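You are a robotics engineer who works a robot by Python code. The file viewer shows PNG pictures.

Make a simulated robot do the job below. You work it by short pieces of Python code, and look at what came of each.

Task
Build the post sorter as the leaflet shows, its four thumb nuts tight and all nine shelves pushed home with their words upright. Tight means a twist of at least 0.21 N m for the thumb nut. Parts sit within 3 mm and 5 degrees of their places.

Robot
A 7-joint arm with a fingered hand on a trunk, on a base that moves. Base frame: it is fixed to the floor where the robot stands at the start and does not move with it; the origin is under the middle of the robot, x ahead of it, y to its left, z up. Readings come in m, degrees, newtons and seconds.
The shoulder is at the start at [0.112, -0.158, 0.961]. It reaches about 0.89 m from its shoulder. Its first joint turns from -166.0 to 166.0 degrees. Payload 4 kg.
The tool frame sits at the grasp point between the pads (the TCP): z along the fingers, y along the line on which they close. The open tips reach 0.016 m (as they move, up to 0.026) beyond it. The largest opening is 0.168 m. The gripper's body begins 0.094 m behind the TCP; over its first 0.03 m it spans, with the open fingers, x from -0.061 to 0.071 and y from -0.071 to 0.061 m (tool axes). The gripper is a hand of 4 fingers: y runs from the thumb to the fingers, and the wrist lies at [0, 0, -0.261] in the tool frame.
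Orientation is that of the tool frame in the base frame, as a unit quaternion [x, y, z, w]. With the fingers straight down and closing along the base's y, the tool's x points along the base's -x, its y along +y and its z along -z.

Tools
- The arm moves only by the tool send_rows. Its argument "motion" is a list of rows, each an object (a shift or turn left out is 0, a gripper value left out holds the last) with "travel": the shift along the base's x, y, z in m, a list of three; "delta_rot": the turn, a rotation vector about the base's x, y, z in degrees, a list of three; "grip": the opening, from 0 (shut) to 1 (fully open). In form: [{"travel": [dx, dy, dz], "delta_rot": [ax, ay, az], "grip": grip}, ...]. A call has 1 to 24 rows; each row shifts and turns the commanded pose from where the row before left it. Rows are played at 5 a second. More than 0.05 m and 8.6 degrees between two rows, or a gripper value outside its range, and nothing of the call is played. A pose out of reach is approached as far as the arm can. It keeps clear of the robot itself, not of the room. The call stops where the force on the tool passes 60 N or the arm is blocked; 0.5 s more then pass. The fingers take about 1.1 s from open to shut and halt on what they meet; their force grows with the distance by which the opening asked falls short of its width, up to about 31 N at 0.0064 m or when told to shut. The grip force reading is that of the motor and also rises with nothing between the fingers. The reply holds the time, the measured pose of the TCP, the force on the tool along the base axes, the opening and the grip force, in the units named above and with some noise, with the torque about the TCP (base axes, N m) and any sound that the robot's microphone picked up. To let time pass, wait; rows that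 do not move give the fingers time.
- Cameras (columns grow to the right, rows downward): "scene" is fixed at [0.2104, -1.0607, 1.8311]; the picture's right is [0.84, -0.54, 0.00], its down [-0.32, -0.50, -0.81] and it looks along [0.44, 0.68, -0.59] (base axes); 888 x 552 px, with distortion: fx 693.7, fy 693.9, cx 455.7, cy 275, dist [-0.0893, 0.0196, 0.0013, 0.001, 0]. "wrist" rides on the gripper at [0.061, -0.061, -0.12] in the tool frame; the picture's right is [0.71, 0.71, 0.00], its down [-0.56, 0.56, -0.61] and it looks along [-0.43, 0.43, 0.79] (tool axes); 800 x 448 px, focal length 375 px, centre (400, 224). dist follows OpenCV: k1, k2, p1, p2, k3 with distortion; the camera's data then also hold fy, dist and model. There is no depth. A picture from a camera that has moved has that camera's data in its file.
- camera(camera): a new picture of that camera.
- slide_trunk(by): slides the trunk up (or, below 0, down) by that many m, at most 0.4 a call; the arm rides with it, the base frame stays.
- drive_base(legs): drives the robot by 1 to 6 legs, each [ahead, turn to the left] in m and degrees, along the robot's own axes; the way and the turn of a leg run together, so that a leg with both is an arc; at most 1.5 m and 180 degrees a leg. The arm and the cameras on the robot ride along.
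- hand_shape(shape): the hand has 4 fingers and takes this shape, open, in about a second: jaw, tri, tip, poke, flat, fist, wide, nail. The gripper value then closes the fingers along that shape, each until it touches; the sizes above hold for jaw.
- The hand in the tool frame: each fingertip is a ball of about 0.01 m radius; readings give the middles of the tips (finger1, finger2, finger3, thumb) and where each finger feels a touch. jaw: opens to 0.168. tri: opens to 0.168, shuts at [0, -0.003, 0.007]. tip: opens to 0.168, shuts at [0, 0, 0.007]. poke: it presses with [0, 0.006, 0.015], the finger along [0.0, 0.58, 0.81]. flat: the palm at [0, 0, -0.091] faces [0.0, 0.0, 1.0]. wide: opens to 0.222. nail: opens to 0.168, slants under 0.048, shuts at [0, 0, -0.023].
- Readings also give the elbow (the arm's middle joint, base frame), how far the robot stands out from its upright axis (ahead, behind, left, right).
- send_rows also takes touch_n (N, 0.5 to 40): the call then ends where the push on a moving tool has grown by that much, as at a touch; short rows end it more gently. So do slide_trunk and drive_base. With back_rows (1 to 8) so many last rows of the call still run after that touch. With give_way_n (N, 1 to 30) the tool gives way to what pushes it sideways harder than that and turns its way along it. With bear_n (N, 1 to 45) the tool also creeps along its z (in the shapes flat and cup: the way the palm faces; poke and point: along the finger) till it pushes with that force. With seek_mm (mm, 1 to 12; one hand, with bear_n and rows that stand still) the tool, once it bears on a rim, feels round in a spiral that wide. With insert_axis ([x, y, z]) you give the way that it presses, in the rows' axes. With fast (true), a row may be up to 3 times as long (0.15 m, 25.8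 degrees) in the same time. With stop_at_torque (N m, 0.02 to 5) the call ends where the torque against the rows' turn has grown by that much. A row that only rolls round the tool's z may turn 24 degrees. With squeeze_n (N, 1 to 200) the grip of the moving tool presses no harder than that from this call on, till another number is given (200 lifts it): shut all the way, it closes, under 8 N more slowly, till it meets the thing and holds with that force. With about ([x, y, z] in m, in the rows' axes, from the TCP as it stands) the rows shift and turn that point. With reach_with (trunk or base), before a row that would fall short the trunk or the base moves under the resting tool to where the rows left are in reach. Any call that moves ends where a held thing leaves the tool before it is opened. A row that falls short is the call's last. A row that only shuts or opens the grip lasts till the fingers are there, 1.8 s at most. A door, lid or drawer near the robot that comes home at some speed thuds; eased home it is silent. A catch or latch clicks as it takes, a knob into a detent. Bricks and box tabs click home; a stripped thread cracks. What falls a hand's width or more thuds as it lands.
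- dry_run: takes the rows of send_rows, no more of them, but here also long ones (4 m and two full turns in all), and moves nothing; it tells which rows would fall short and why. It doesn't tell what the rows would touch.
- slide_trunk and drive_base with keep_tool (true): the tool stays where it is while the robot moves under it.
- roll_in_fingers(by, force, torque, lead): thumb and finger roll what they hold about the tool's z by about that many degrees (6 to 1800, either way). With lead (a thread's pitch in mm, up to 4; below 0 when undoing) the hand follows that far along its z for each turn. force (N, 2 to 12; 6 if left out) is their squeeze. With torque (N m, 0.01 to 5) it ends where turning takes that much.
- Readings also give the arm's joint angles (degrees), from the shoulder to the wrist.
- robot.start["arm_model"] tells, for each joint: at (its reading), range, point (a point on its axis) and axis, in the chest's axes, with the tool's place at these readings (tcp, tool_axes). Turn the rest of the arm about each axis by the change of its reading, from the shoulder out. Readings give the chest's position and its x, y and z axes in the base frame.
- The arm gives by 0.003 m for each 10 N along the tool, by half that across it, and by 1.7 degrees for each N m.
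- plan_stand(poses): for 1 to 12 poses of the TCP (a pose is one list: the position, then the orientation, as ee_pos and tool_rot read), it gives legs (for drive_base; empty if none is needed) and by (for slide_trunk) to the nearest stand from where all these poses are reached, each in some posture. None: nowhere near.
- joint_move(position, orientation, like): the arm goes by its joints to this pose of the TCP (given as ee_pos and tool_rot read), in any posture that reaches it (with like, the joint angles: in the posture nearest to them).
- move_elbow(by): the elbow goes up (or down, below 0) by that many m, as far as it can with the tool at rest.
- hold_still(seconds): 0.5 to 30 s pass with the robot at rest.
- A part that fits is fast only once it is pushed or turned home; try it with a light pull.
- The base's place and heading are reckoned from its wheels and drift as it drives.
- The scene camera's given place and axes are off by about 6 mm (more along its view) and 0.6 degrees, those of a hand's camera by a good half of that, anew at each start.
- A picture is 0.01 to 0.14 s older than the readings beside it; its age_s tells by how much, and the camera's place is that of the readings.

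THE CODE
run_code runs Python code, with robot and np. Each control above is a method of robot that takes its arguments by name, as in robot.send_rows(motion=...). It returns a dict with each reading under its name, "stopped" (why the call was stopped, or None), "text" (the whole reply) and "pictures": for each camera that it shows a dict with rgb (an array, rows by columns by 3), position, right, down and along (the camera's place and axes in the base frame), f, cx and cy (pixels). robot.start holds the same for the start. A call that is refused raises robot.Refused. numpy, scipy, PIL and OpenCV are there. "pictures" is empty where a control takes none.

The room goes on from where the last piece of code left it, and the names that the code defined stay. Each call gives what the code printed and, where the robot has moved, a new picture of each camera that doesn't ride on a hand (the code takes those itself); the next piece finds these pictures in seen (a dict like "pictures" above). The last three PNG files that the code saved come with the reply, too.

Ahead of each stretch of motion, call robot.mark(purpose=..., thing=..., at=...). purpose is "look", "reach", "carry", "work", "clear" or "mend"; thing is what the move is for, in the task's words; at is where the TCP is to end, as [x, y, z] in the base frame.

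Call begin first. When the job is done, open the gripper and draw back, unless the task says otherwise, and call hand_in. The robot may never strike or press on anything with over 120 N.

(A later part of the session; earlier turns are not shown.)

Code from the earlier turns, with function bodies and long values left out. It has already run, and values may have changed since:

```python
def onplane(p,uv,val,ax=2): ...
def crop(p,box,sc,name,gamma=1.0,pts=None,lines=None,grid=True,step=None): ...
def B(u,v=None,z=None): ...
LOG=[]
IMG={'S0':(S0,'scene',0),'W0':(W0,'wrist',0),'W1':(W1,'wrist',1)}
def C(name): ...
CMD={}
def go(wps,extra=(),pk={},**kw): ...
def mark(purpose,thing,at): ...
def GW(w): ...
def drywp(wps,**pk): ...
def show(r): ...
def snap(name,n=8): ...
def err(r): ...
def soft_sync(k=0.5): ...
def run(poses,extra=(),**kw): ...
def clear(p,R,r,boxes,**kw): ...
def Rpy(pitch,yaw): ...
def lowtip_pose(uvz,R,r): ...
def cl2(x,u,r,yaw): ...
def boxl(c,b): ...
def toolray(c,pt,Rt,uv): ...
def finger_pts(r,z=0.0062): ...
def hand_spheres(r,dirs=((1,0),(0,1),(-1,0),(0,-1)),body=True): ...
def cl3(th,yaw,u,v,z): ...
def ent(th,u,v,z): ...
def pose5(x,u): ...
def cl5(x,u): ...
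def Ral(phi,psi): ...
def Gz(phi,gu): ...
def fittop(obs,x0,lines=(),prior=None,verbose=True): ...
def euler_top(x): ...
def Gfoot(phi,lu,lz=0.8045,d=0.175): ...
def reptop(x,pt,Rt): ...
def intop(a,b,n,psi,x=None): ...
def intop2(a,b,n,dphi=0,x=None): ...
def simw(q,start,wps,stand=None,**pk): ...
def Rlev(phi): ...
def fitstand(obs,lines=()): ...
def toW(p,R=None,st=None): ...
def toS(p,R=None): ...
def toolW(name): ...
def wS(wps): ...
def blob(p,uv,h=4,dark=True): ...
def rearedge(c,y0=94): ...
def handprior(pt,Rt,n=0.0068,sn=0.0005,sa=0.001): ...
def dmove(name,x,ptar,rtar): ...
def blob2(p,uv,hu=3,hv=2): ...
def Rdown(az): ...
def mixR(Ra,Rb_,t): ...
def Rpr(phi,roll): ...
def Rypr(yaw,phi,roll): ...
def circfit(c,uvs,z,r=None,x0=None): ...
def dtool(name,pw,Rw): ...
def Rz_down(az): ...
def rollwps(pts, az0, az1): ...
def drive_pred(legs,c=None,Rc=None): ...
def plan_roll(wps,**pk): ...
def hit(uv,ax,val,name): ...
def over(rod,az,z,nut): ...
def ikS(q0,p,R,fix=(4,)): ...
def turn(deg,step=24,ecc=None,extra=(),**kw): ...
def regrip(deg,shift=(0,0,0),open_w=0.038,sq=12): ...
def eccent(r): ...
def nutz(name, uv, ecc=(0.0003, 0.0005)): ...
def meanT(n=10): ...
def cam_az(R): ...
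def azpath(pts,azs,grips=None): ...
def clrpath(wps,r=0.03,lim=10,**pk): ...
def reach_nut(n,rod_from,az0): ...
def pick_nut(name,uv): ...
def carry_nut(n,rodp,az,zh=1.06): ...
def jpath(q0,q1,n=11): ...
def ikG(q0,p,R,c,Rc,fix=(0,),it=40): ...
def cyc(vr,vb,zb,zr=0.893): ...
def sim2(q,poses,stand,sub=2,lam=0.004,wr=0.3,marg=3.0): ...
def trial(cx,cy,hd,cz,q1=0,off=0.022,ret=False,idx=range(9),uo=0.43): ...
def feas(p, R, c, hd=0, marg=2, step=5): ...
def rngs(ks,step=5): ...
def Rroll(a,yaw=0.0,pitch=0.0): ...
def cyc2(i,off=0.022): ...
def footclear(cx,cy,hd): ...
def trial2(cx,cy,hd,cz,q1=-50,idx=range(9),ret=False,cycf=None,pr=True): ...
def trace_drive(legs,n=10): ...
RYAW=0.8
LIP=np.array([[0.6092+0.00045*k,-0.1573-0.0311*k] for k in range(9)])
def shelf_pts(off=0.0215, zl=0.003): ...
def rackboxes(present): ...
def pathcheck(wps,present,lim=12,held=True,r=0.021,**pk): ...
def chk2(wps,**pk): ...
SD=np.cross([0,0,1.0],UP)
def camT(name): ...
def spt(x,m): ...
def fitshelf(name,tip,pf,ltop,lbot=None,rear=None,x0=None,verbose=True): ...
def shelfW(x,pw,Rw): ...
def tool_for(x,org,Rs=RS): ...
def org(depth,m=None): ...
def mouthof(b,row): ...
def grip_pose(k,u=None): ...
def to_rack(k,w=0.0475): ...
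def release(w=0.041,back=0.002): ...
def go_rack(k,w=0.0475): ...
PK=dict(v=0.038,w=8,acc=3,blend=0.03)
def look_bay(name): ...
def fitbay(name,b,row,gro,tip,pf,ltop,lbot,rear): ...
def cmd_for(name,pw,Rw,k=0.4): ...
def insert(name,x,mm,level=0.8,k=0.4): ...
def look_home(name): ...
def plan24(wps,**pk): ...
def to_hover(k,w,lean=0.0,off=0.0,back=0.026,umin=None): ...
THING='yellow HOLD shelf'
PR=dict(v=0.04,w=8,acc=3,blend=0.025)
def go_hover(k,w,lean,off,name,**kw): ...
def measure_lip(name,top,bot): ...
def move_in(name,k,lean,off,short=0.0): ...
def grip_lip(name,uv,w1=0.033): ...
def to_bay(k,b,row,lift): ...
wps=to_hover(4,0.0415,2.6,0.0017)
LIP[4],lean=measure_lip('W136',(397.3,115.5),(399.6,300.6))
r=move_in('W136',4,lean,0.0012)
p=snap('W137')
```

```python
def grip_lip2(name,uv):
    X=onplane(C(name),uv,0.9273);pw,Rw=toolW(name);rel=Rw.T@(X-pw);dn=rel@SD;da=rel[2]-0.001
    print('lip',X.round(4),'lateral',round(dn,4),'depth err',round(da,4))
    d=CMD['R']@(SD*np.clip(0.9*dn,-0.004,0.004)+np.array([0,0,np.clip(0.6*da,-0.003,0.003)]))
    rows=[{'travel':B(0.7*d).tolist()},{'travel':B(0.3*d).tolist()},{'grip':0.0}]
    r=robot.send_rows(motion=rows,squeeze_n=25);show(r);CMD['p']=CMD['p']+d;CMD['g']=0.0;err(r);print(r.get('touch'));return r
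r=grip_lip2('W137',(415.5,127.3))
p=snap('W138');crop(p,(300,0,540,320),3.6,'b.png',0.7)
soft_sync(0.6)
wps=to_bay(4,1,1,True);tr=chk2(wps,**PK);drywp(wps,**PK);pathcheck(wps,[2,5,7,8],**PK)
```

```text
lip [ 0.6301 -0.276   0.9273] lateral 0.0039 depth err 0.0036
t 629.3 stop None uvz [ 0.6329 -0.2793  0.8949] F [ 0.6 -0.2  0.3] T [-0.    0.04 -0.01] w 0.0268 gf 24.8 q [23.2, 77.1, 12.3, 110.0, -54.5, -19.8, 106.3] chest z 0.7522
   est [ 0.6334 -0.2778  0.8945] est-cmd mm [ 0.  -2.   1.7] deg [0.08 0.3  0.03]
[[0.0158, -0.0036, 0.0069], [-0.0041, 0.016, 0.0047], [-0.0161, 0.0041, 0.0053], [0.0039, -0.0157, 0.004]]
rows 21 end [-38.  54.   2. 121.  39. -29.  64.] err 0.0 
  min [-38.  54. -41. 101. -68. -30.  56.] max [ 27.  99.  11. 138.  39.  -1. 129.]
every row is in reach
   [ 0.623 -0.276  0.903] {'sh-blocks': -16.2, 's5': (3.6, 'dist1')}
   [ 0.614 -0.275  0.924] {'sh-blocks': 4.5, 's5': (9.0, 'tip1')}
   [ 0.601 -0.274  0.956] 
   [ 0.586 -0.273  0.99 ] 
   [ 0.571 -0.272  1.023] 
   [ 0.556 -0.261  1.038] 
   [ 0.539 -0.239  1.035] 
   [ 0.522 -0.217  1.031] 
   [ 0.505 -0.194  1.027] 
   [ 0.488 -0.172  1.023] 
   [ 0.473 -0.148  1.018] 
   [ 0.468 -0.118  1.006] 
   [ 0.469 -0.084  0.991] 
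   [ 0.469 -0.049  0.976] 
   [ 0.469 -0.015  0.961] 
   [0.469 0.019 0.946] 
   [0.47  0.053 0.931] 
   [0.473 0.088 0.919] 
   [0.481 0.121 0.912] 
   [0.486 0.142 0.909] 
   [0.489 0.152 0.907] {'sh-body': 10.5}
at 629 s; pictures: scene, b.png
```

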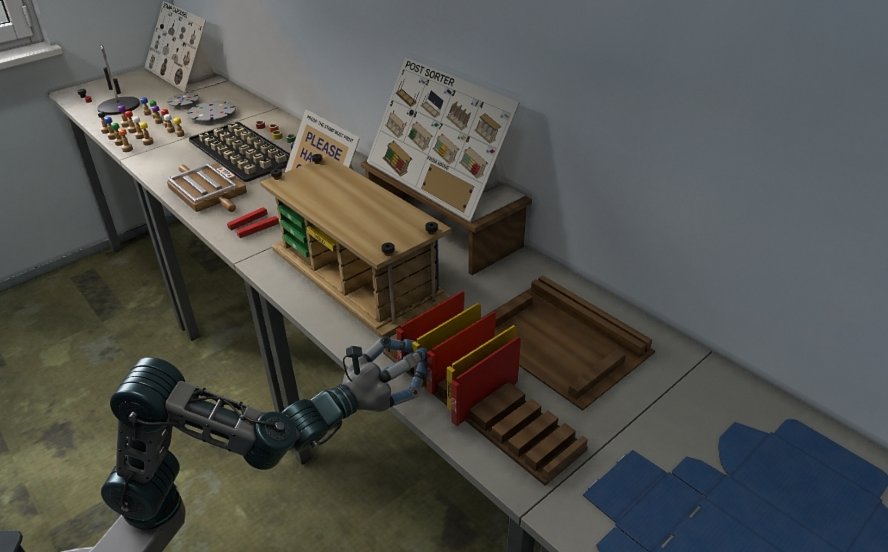

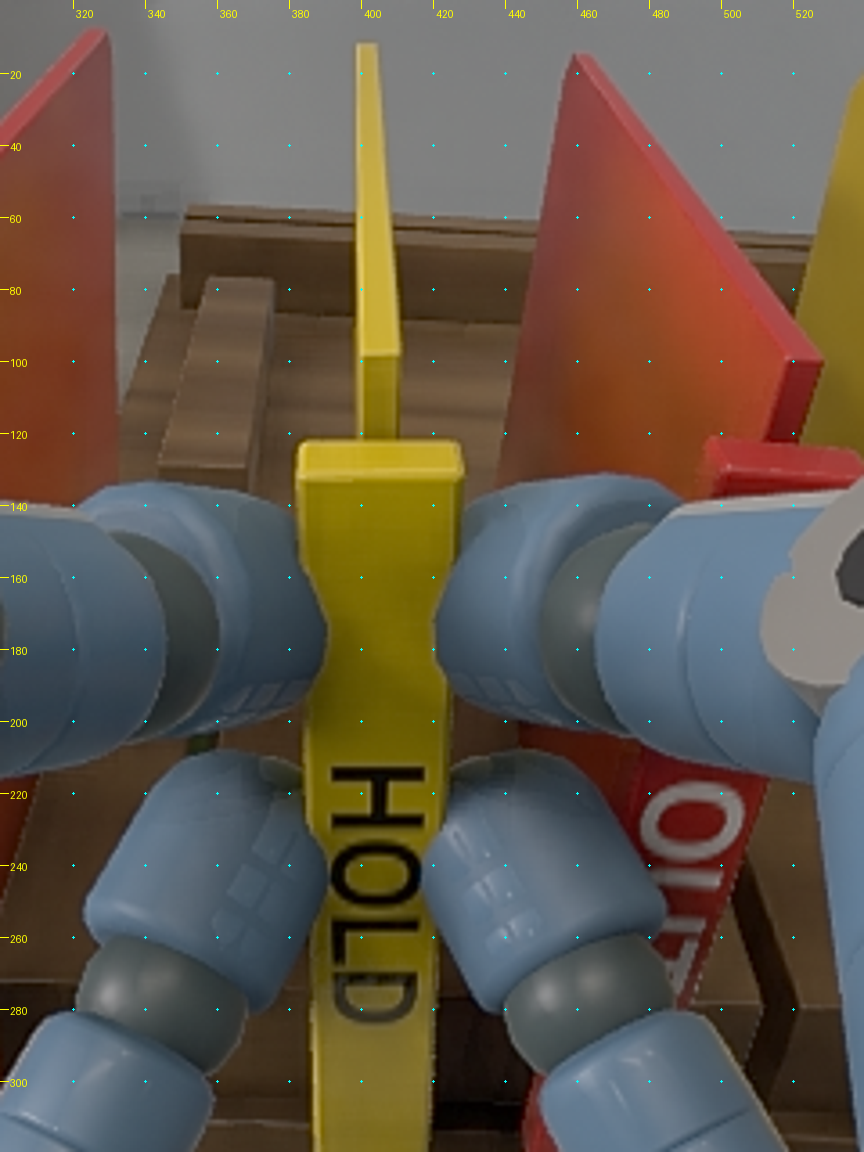

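```python
mark('carry',THING,wps[-1][0])
r=run(plan24(wps,**PK))
p=look_bay('W139')
```

```text
t 634.7 stop None uvz [0.5027 0.1518 0.9076] F [ 0.  -0.4 -1.3] T [ 0.04  0.04 -0.02] w 0.0269 gf 25.1 q [-37.5, 54.1, 1.6, 121.4, 37.9, -29.7, 64.3] chest z 0.7517
   est [0.5024 0.1523 0.9077] est-cmd mm [ 0.8 -0.7  0.6] deg [ 0.21 -0.15  0.24]
   >> ['touch: [[0.0156, -0.0042, 0.0054], [-0.0035, 0.0162, 0.0054], [-0.0145, 0.0038, 0.0046], [0.0041, -0.0144, 0.0046]]', "joints allow a turn about the tool's z of: [110.0, -240.0]"]
at 635 s; pictures: scene, b.png, a.png
```

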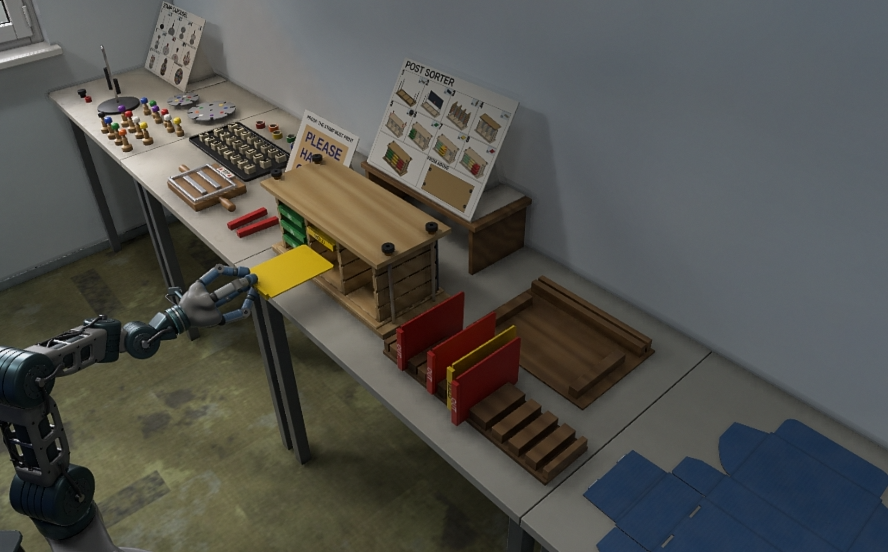

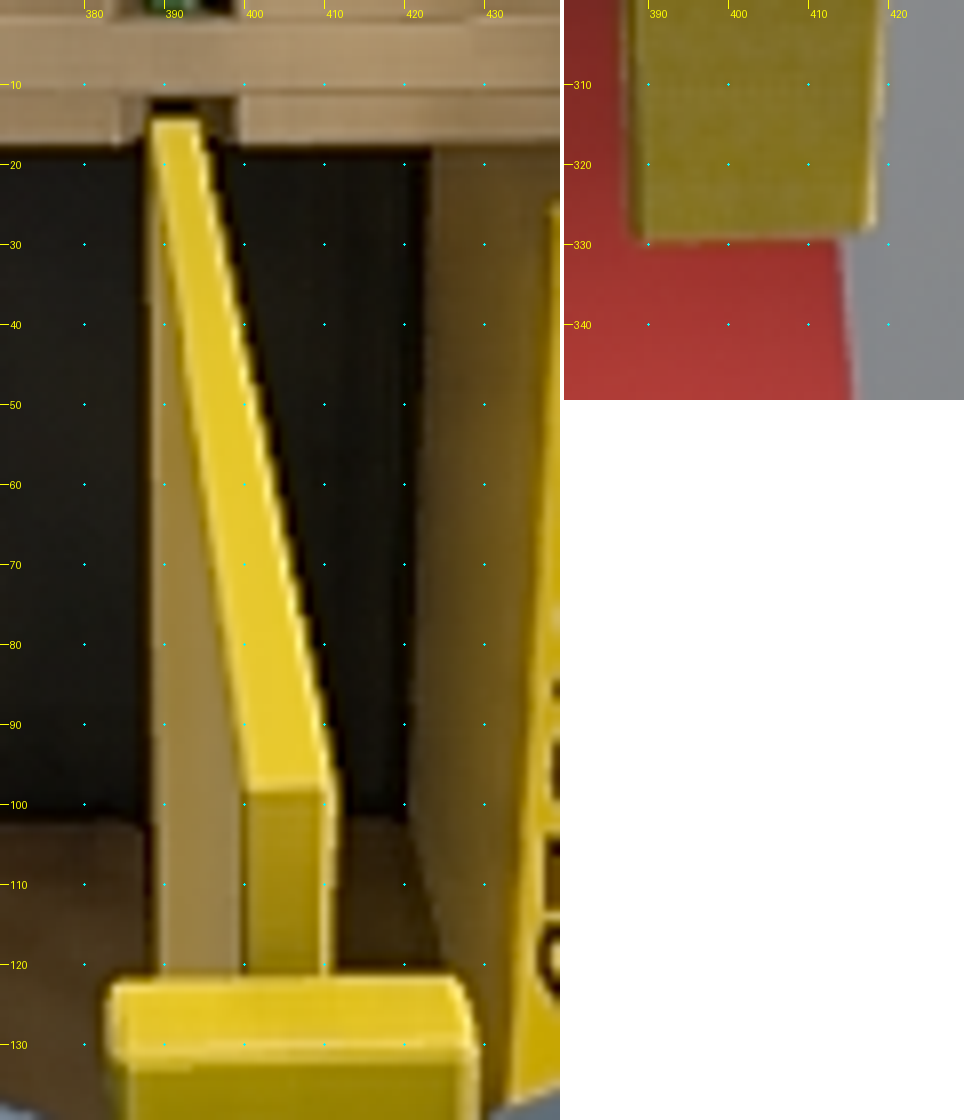

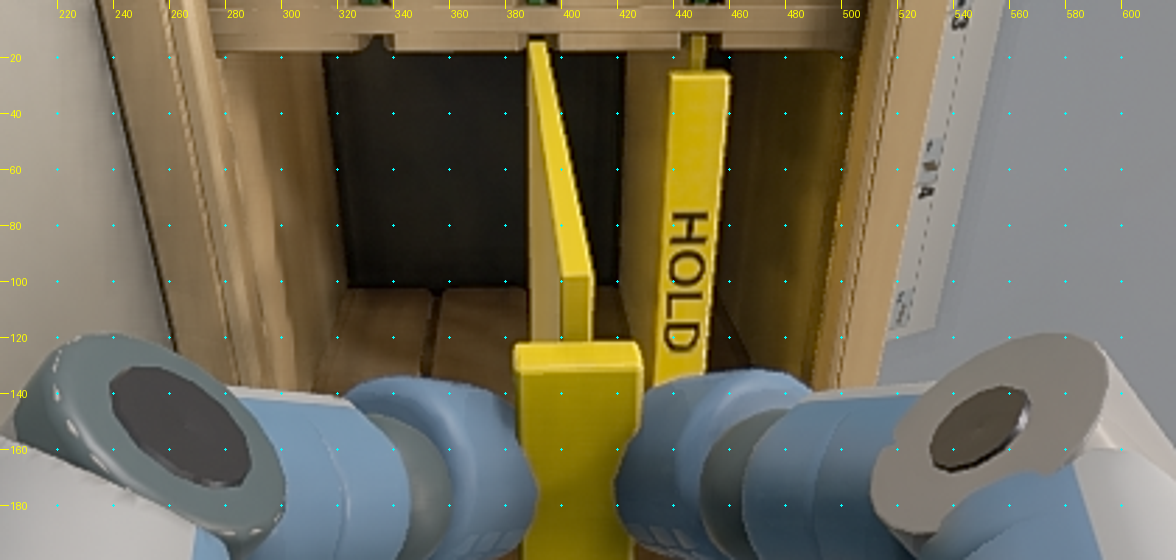

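```python
xs,mm=fitbay('W139',1,1,(392,11.4),(391.5,14.5),(405.6,98.3),[(382.8,132.6),(429.3,131.7)],(403,329.3),[((387.9,40),-1),((389,118),-1)])
r=insert('W139',xs,mm-[0,0,0.0003],k=0.6)
p=look_home('W140')
```

```text
shelf in tool (a,b,n) mm [ -0.1 -21.4   0.2] rot [ 0.42  2.69 -0.1 ] res [-0.4  0.2 -0.2 -0.8  0.3  0.8 -0.6 -0.1 -0.3  0.3  0.2 -1.   0. ]
groove [0.6808 0.1981 0.9087] mouth [0.6815 0.134  0.9087] nominal [0.6815 0.1337 0.908 ]
shelf rot [0.21 0.27 2.  ] rear err mm [-0.   1.7 -1.5] front err [ 0.  -2.5 -0.7] depth -0.0132
t 643.1 stop stopped in row 24: the force on the tool changed by as much as was asked; the commanded pose now lies on the row's line, as far along as the tool got uvz [0.6879 0.1545 0.9069] F [-1.   3.  -1.7] T [0.06 0.08 0.07] w 0.0269 gf 24.8 q [-15.5, 40.7, 25.3, 87.9, 27.4, -23.0, 55.0] chest z 0.7517
   est [0.6874 0.1542 0.9068] est-cmd mm [-0.  -0.3 -0.9] deg [ 0.1  -0.32  0.23]
   >> ['touch: [[0.0163, -0.004, 0.0044], [-0.0036, 0.0152, 0.0049], [-0.0155, 0.0039, 0.0052], [0.0041, -0.0153, 0.0043]]', "joints allow a turn about the tool's z of: [120.0, -230.0]"]
depth 0.1714 lateral -0.0002 z -0.0012
at 643 s; pictures: scene, b.png
```

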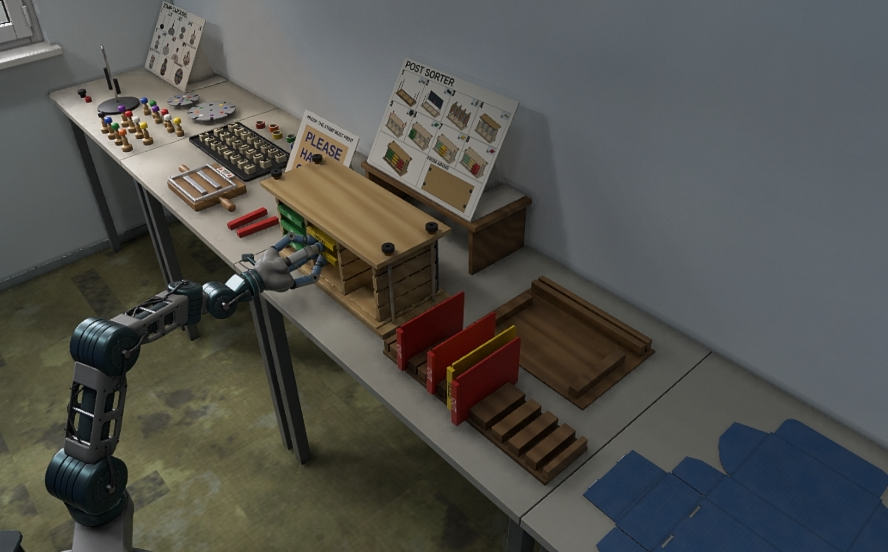

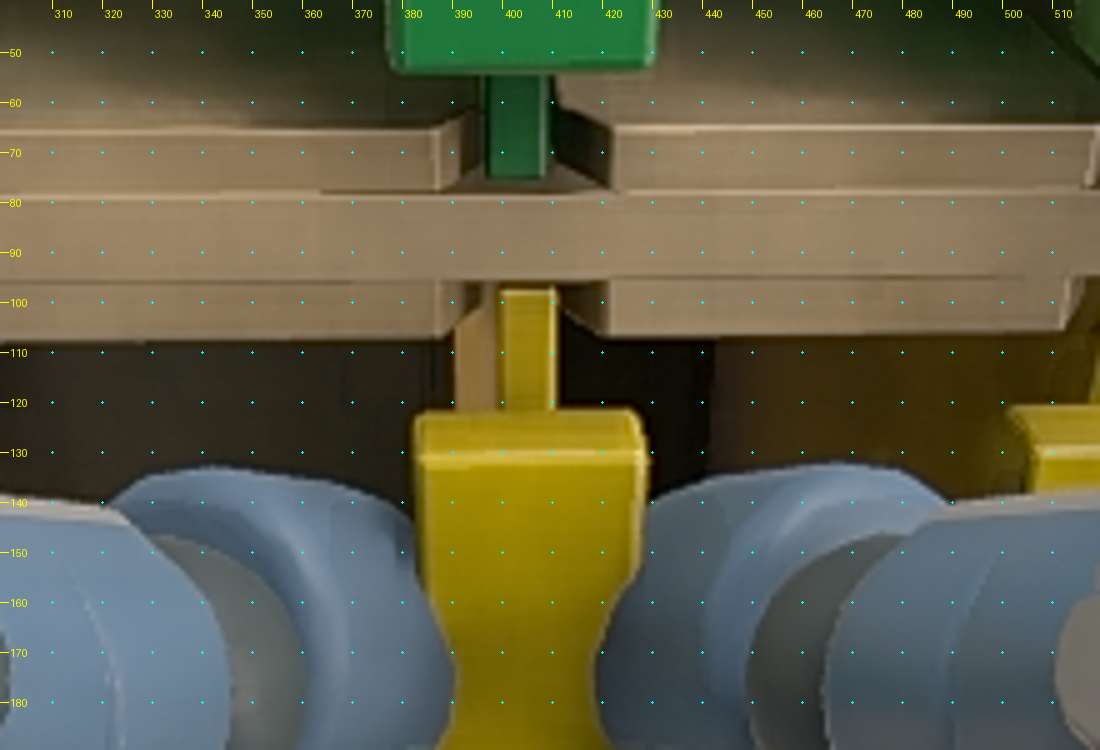

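```python
def release2(name,w=0.042):
    r=release(w);ft=np.array(r['fingertips'])
    if np.linalg.norm(ft[:,:2],axis=1).min()<0.0278:
        w+=0.0035;r=robot.send_rows(motion=[{'grip':GW(w)}]);show(r);CMD['g']=GW(w);ft=np.array(r['fingertips']);print(ft.round(4).tolist(),r.get('touch'))
    p=snap(name);crop(p,(300,60,520,300),3,'a.png',0.7)
    t=r.get('touch') or [];inner=[x for x in t if x is not None and np.hypot(x[0],x[1])<0.03]
    return np.linalg.norm(ft[:,:2],axis=1).min()>=0.0278 and not inner
ok=release2('W141');print(ok)
if ok:
    LIP[7]=(0.6335,-0.3740)
    wps=to_hover(7,0.0415,1.5,0.004,back=0.044,umin=0.57);tr=chk2(wps,**PR);drywp(wps,**PR);pathcheck(wps,[2,5,7,8],held=False,r=0.031,**PR)
```

```text
t 644.7 stop None uvz [0.6866 0.1524 0.9069] F [-0.4  0.2 -0.4] T [-0.   -0.01  0.03] w 0.0421 gf 0.1 q [-15.4, 40.8, 25.1, 88.1, 27.2, -23.1, 55.0] chest z 0.7517
[[0.0299, -0.0001, 0.0072], [0.0006, 0.0294, 0.006], [-0.0302, -0.0001, 0.007], [0.0003, -0.0304, 0.0074]] [None, [0.0059, 0.0415, 0.002], None, None]
True
rows 18 end [ 42.  73.  13. 110. -68. -14. 103.] err 0.0 
  min [-22.  41.  -8.  89. -70. -30.  55.] max [ 42.  79.  24. 130.  29. -13. 103.]
every row is in reach
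   [0.664 0.155 0.908] {'body': (-0.1, 'tip2')}
   [0.642 0.153 0.907] 
   [0.612 0.136 0.906] 
   [0.602 0.103 0.905] 
   [0.598 0.064 0.904] 
   [0.595 0.026 0.904] 
   [ 0.591 -0.012  0.903] 
   [ 0.588 -0.05   0.903] 
   [ 0.584 -0.088  0.902] 
   [ 0.581 -0.126  0.902] 
   [ 0.577 -0.164  0.901] 
   [ 0.573 -0.203  0.901] 
   [ 0.571 -0.241  0.9  ] 
   [ 0.571 -0.279  0.898] 
   [ 0.571 -0.317  0.897] 
   [ 0.572 -0.353  0.896] 
   [ 0.578 -0.37   0.895] 
   [ 0.588 -0.371  0.895]
at 645 s; pictures: scene, a.png
```

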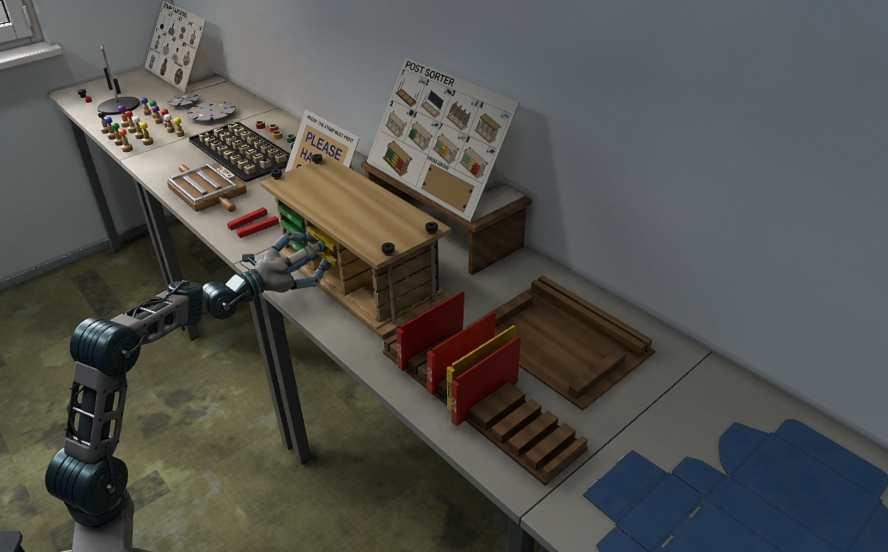

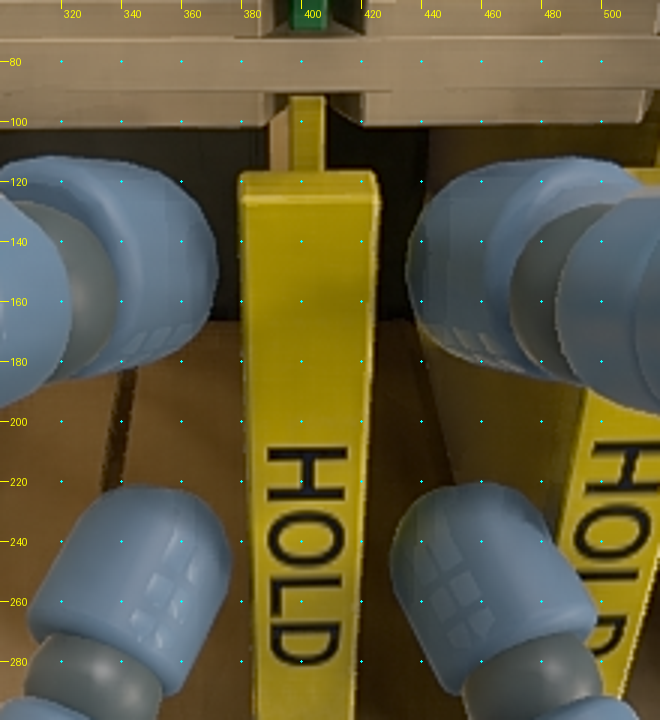

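```python
p=go_hover(7,0.042,1.5,0.004,'W142',back=0.044,umin=0.57)
```

```text
t 648.8 stop None uvz [ 0.5924 -0.3705  0.8955] F [-0.  -0.2 -0.3] T [-0.   -0.03  0.01] w 0.0421 gf 0.0 q [43.5, 70.7, 12.1, 112.2, -67.9, -14.4, 101.8] chest z 0.7517
   est [ 0.5927 -0.3697  0.8955] est-cmd mm [-1.4  0.7  0.5] deg [-0.3   0.01 -0.08]
   >> ["joints allow a turn about the tool's z of: [70.0, -280.0]"]
[[0.0299, -0.0001, 0.0072], [0.0006, 0.0305, 0.0051], [-0.0302, -0.0001, 0.007], [0.0003, -0.0304, 0.0074]]
at 649 s; pictures: scene, b.png
```

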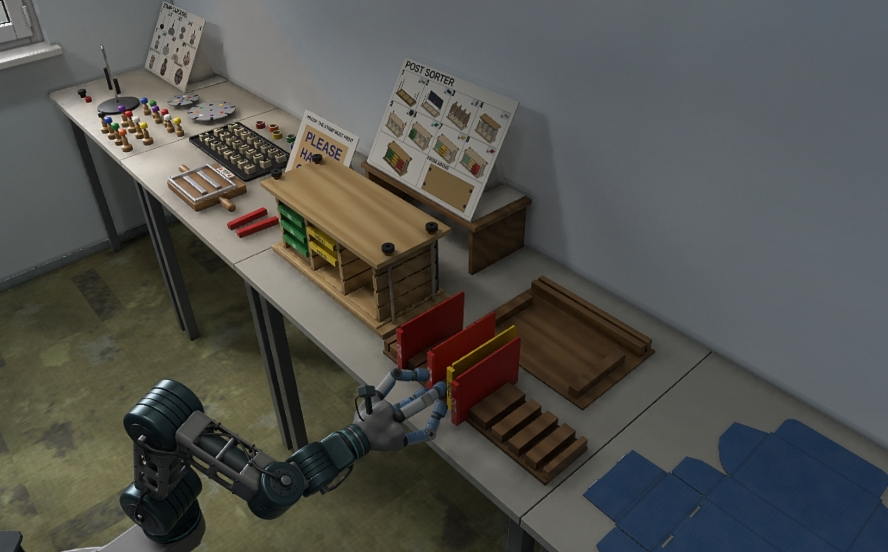

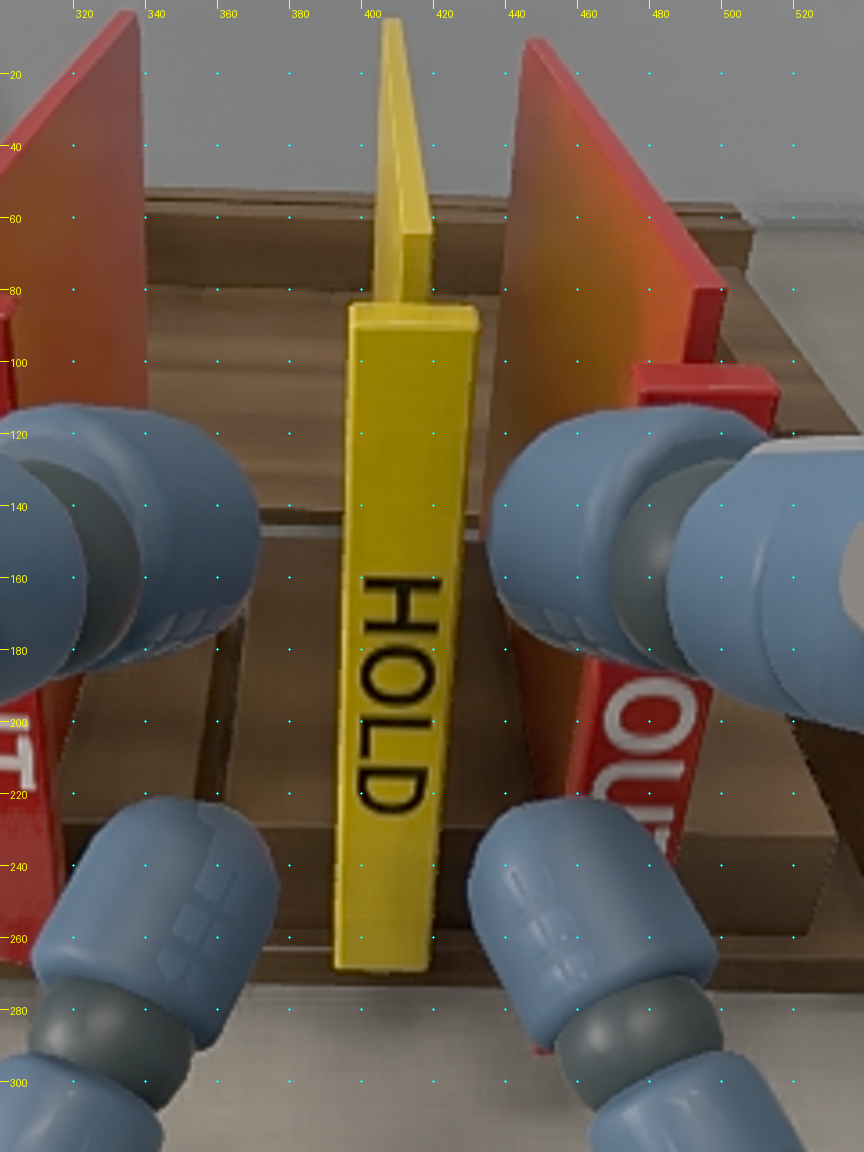

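```python
LIP[7],lean=measure_lip('W142',(414.5,90.8),(405.5,269))
Rg=Rroll(1.5,RYAW);g=grip_pose(7)+[0,0.002,0]
r=go([dtool('W142',g-Rg[:,2]*0.034,Rg),dtool('W142',g,Rg)],pk=dict(v=0.007,w=2,acc=1.0,blend=0.002),touch_n=5)
p=snap('W143');crop(p,(300,0,540,320),3.6,'b.png',0.7);print(toolW('W143')[0],grip_pose(7))
```

```text
top [ 0.6325 -0.3733  0.9273] bottom [ 0.6311 -0.3736  0.8193] v -0.3734 lean 0.13 tool [ 0.5868 -0.37    0.8956]
t 651.1 stop stopped in row 8: the force on the tool changed by as much as was asked; the commanded pose now lies on the row's line, as far along as the tool got uvz [ 0.6281 -0.3681  0.8958] F [-1.8  4.5  1. ] T [ 0.08  0.02 -0.03] w 0.0414 gf 0.0 q [43.0, 65.2, 16.0, 106.0, -62.0, -16.6, 105.9] chest z 0.7517
   est [ 0.6285 -0.3693  0.8953] est-cmd mm [-0.   3.1  0.9] deg [ 0.1  -0.12 -0.16]
   >> ['touch: [-, [0.005, 0.039, 0.006], -, -]', "joints allow a turn about the tool's z of: [60.0, -290.0]"]
[ 0.6227 -0.3691  0.8953] [ 0.6306 -0.3734  0.895 ]
at 651 s; pictures: scene, b.png
```

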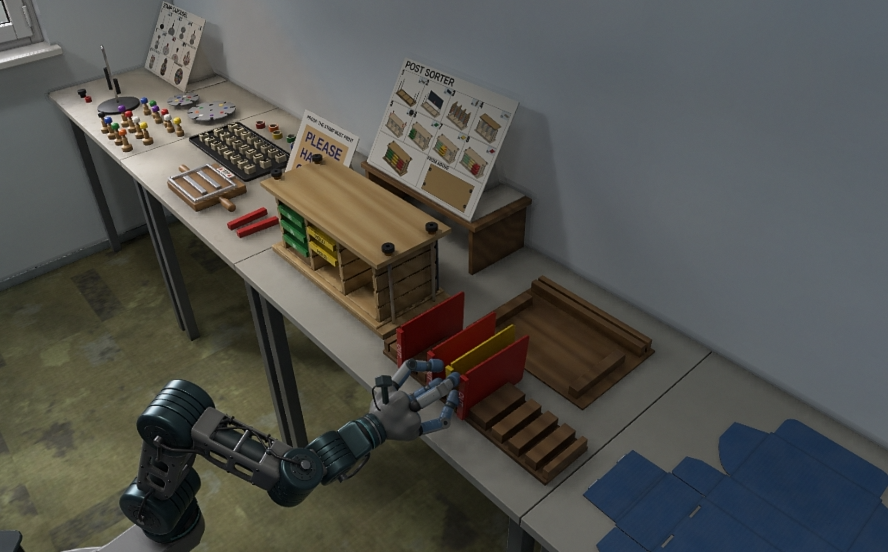

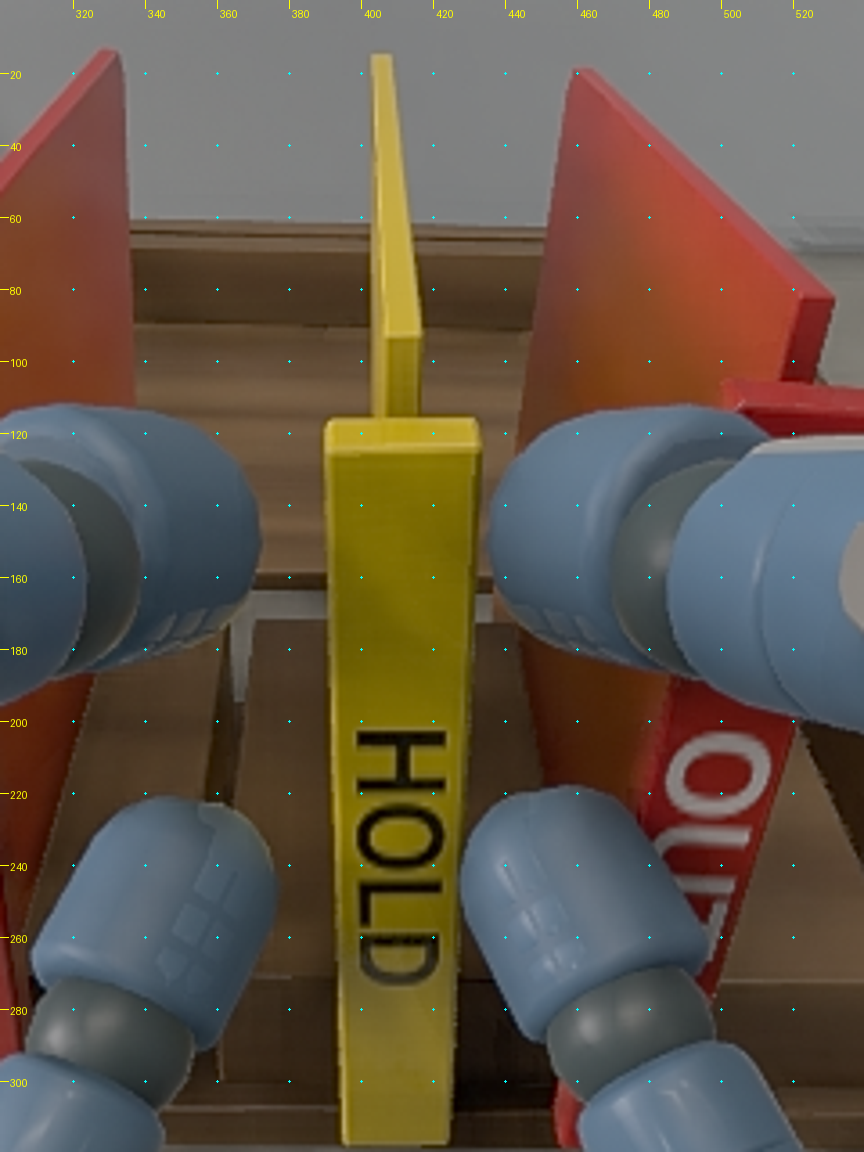

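```python
print(measure_lip('W143',(411.8,125.3),(409.7,317.5)))
X=onplane(C('W143'),(411.8,125.3),0.9273);pw,Rw=toolW('W143');print(Rw.T@(X-pw), (Rw.T@(X-pw))@SD)
p=IMG['W143'][0]
crop(p,(250,0,570,448),2.4,'a.png',0.7)
print(LOG[-1].get('touch'),np.array(LOG[-1]['fingertips']).round(4), LOG[-1]['contact_force'])
```

```text
top [ 0.6307 -0.3711  0.9273] bottom [ 0.6308 -0.3742  0.8193] v -0.372 lean 1.61 tool [ 0.6227 -0.3691  0.8953]
(array([ 0.6307, -0.372 ]), np.float64(1.6148087732263976))
[ 0.0245 -0.0206  0.008 ] 0.0027139860194031937
[None, [0.005, 0.039, 0.006], None, None] [[ 0.0299 -0.0001  0.0072]
 [ 0.0001  0.0282  0.0072]
 [-0.0302 -0.0001  0.007 ]
 [ 0.0003 -0.0304  0.0074]] [-2.5, 4.1, 1.0]
at 651 s; pictures: a.png
```

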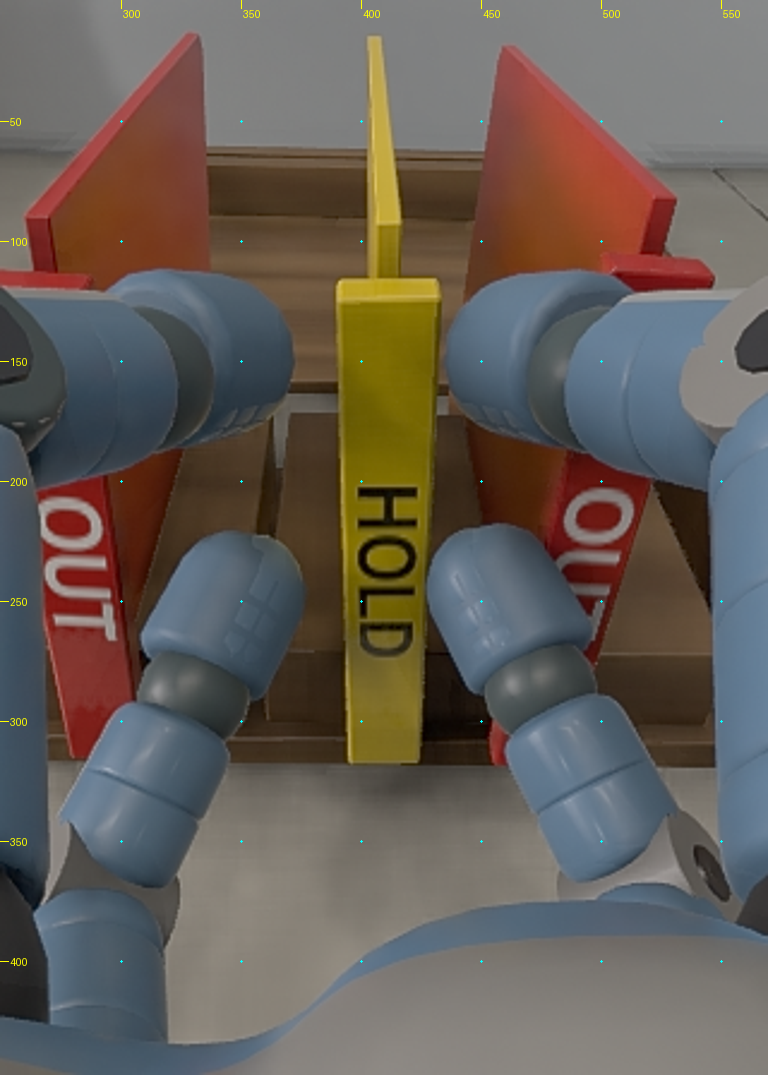

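```python
mark('reach',THING,CMD['p']+CMD['R'][:,2]*0.007)
p0,R0=CMD['p'].copy(),CMD['R'].copy()
ps=[(p0+R0[:,2]*d,R0,GW(0.038)) for d in (0.0005,0.002,0.0045,0.007)]
r=run(ps,touch_n=7)
print(r.get('touch'),np.array(r['fingertips']).round(4).tolist())
p=snap('W144');crop(p,(300,60,520,340),3.4,'a.png',0.7);print(toolW('W144')[0])
```

```text
t 652.6 stop stopped in row 4: the force on the tool changed by as much as was asked; the commanded pose now lies on the row's line, as far along as the tool got uvz [ 0.6321 -0.3694  0.8972] F [-2.7  4.3  2. ] T [ 0.03  0.05 -0.05] w 0.0386 gf 0.1 q [42.9, 64.6, 16.1, 105.4, -61.3, -16.7, 106.6] chest z 0.7518
   est [ 0.6323 -0.3689  0.8968] est-cmd mm [-0.   3.5  2.4] deg [ 0.19 -0.2  -0.1 ]
   >> ['touch: [-, [0.0042, 0.0368, 0.0034], -, -]', "joints allow a turn about the tool's z of: [60.0, -290.0]"]
[None, [0.0042, 0.0368, 0.0034], None, None] [[0.0281, 0.0007, 0.0073], [0.0001, 0.0276, 0.0058], [-0.0283, -0.0001, 0.0053], [-0.0005, -0.0273, 0.0062]]
[ 0.6265 -0.3688  0.8969]
at 653 s; pictures: scene, a.png
```

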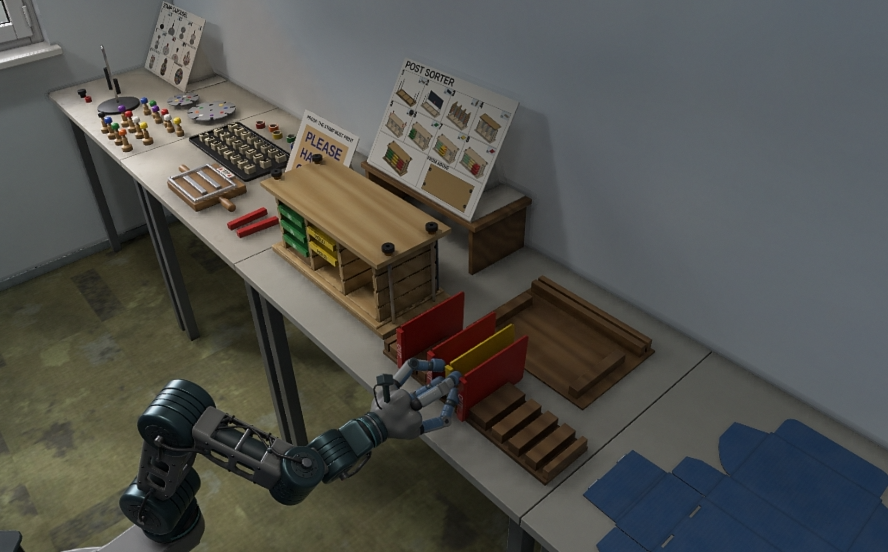

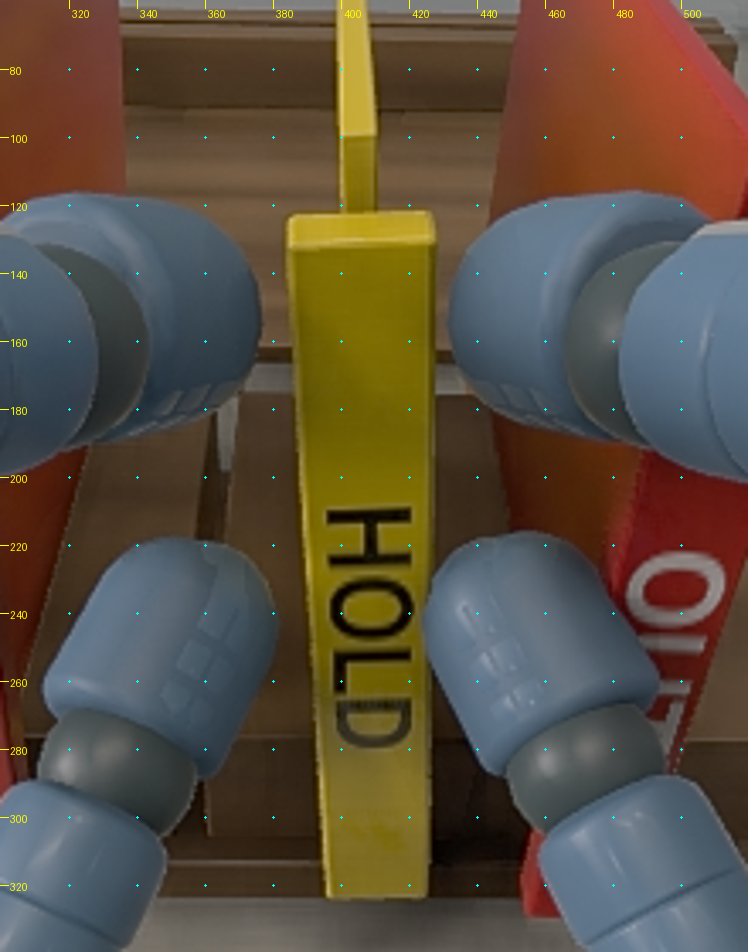

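```python
print(measure_lip('W144',(406,131),(410.5,323.5)))
X=onplane(C('W144'),(406,131),0.9273);pw,Rw=toolW('W144');print(Rw.T@(X-pw), (Rw.T@(X-pw))@SD)
```

```text
top [ 0.633  -0.3687  0.9273] bottom [ 0.6319 -0.3742  0.8193] v -0.3704 lean 2.88 tool [ 0.6265 -0.3688  0.8969]
(array([ 0.6324, -0.3704]), np.float64(2.8773558899965814))
[ 0.0219 -0.021   0.0066] 0.0006294975852284174
at 653 s; pictures: none, as the robot has not moved
```

```python
r=robot.send_rows(motion=[{'grip':0.0}],squeeze_n=10);show(r);CMD['g']=0.0;err(r);print(r.get('touch'),np.array(r['fingertips']).round(4).tolist())
p=snap('W145');crop(p,(300,60,520,340),3.4,'a.png',0.7);print(toolW('W145')[0])
```

```text
t 653.8 stop None uvz [ 0.6328 -0.3719  0.8971] F [-0.2  2.5  0. ] T [ 0.1  -0.02  0.01] w 0.0274 gf 10.1 q [43.2, 64.5, 16.4, 105.1, -61.3, -16.6, 106.8] chest z 0.7517
   est [ 0.6325 -0.372   0.8962] est-cmd mm [0.2 0.4 1.8] deg [ 0.28 -0.08 -0.24]
[[0.017, -0.0047, 0.007], [-0.0025, 0.0229, 0.004], [-0.0151, 0.0058, 0.0065], [0.0048, -0.0166, 0.0066]] [[0.0221, 0.0, 0.008], [0.0006, 0.0229, 0.0041], [-0.0201, 0.0, 0.0062], [-0.0002, -0.0207, 0.0062]]
[ 0.6269 -0.3718  0.8962]
at 654 s; pictures: scene, a.png
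```

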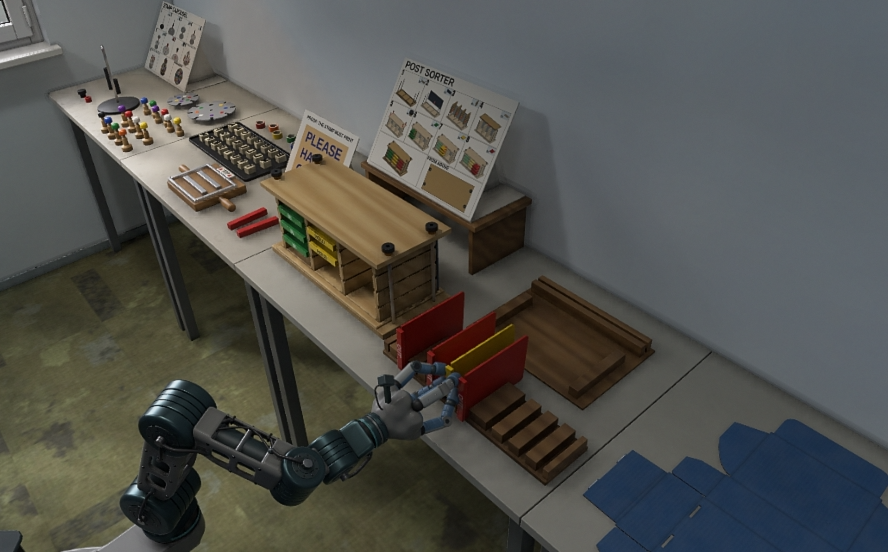

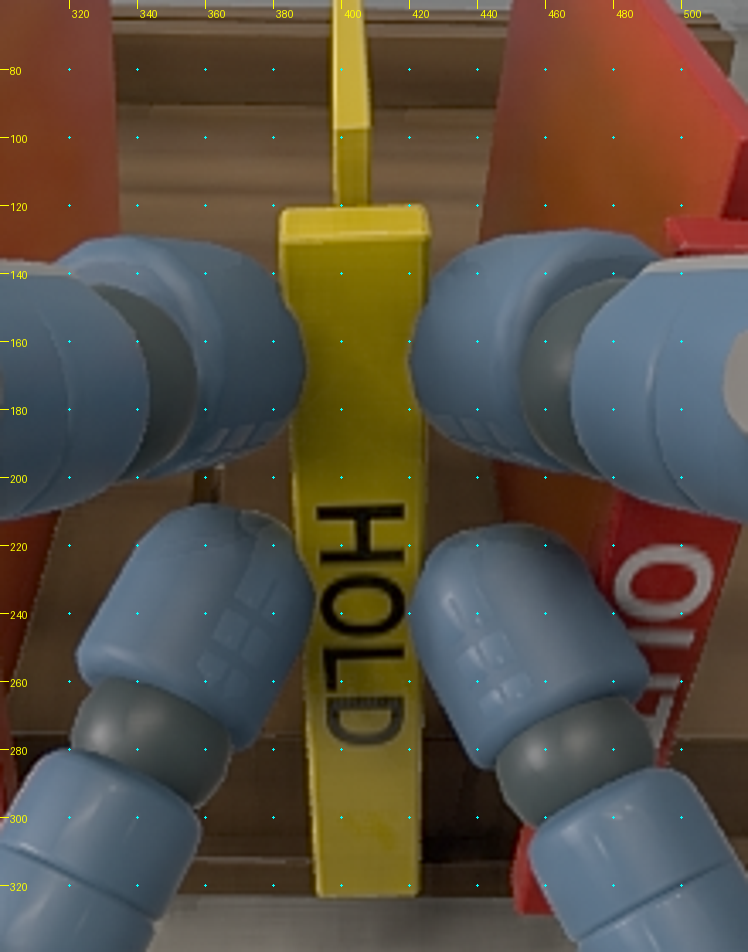

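```python
print(measure_lip('W145',(404,129.5),(408,323)))
soft_sync(0.6)
p0,R0=CMD['p'].copy(),CMD['R'].copy();lv=np.array([0,1.,0])
mark('mend',THING,p0-R0[:,2]*0.016)
ps=[(p0-R0[:,2]*d+lv*s,R0,0.0) for d,s in ((0.001,0.0012),(0.005,0.0012),(0.011,0.0006),(0.016,0.0))]
r=run(ps)
print(r.get('touch'),np.array(r['fingertips']).round(4).tolist())
p=snap('W146');crop(p,(300,60,540,350),3.2,'a.png',0.7);print(toolW('W146')[0])
```

```text
top [ 0.633  -0.3711  0.9273] bottom [ 0.6318 -0.3757  0.8193] v -0.3724 lean 2.45 tool [ 0.6269 -0.3718  0.8962]
(array([ 0.6324, -0.3724]), np.float64(2.449885684118183))
t 655.0 stop None uvz [ 0.617  -0.3735  0.8967] F [ 0.3  1.  -0.6] T [0.13 0.01 0.02] w 0.0266 gf 9.9 q [43.6, 66.8, 14.7, 107.8, -64.0, -15.8, 105.1] chest z 0.7517
   est [ 0.6165 -0.3734  0.8965] est-cmd mm [ 0.  -1.3  1.1] deg [ 0.06 -0.03 -0.12]
   >> ['touch: [[0.0168, -0.0051, 0.0059], [-0.0048, 0.0168, 0.0053], [-0.0157, 0.005, 0.0058], [0.0042, -0.0159, 0.0062]]', "joints allow a turn about the tool's z of: [60.0, -290.0]"]
[[0.0168, -0.0051, 0.0059], [-0.0048, 0.0168, 0.0053], [-0.0157, 0.005, 0.0058], [0.0042, -0.0159, 0.0062]] [[0.0211, -0.0002, 0.0066], [0.0003, 0.0221, 0.005], [-0.0201, 0.0, 0.0062], [0.0, -0.0195, 0.0057]]
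[ 0.6107 -0.3735  0.8966]
at 655 s; pictures: scene, a.png
```

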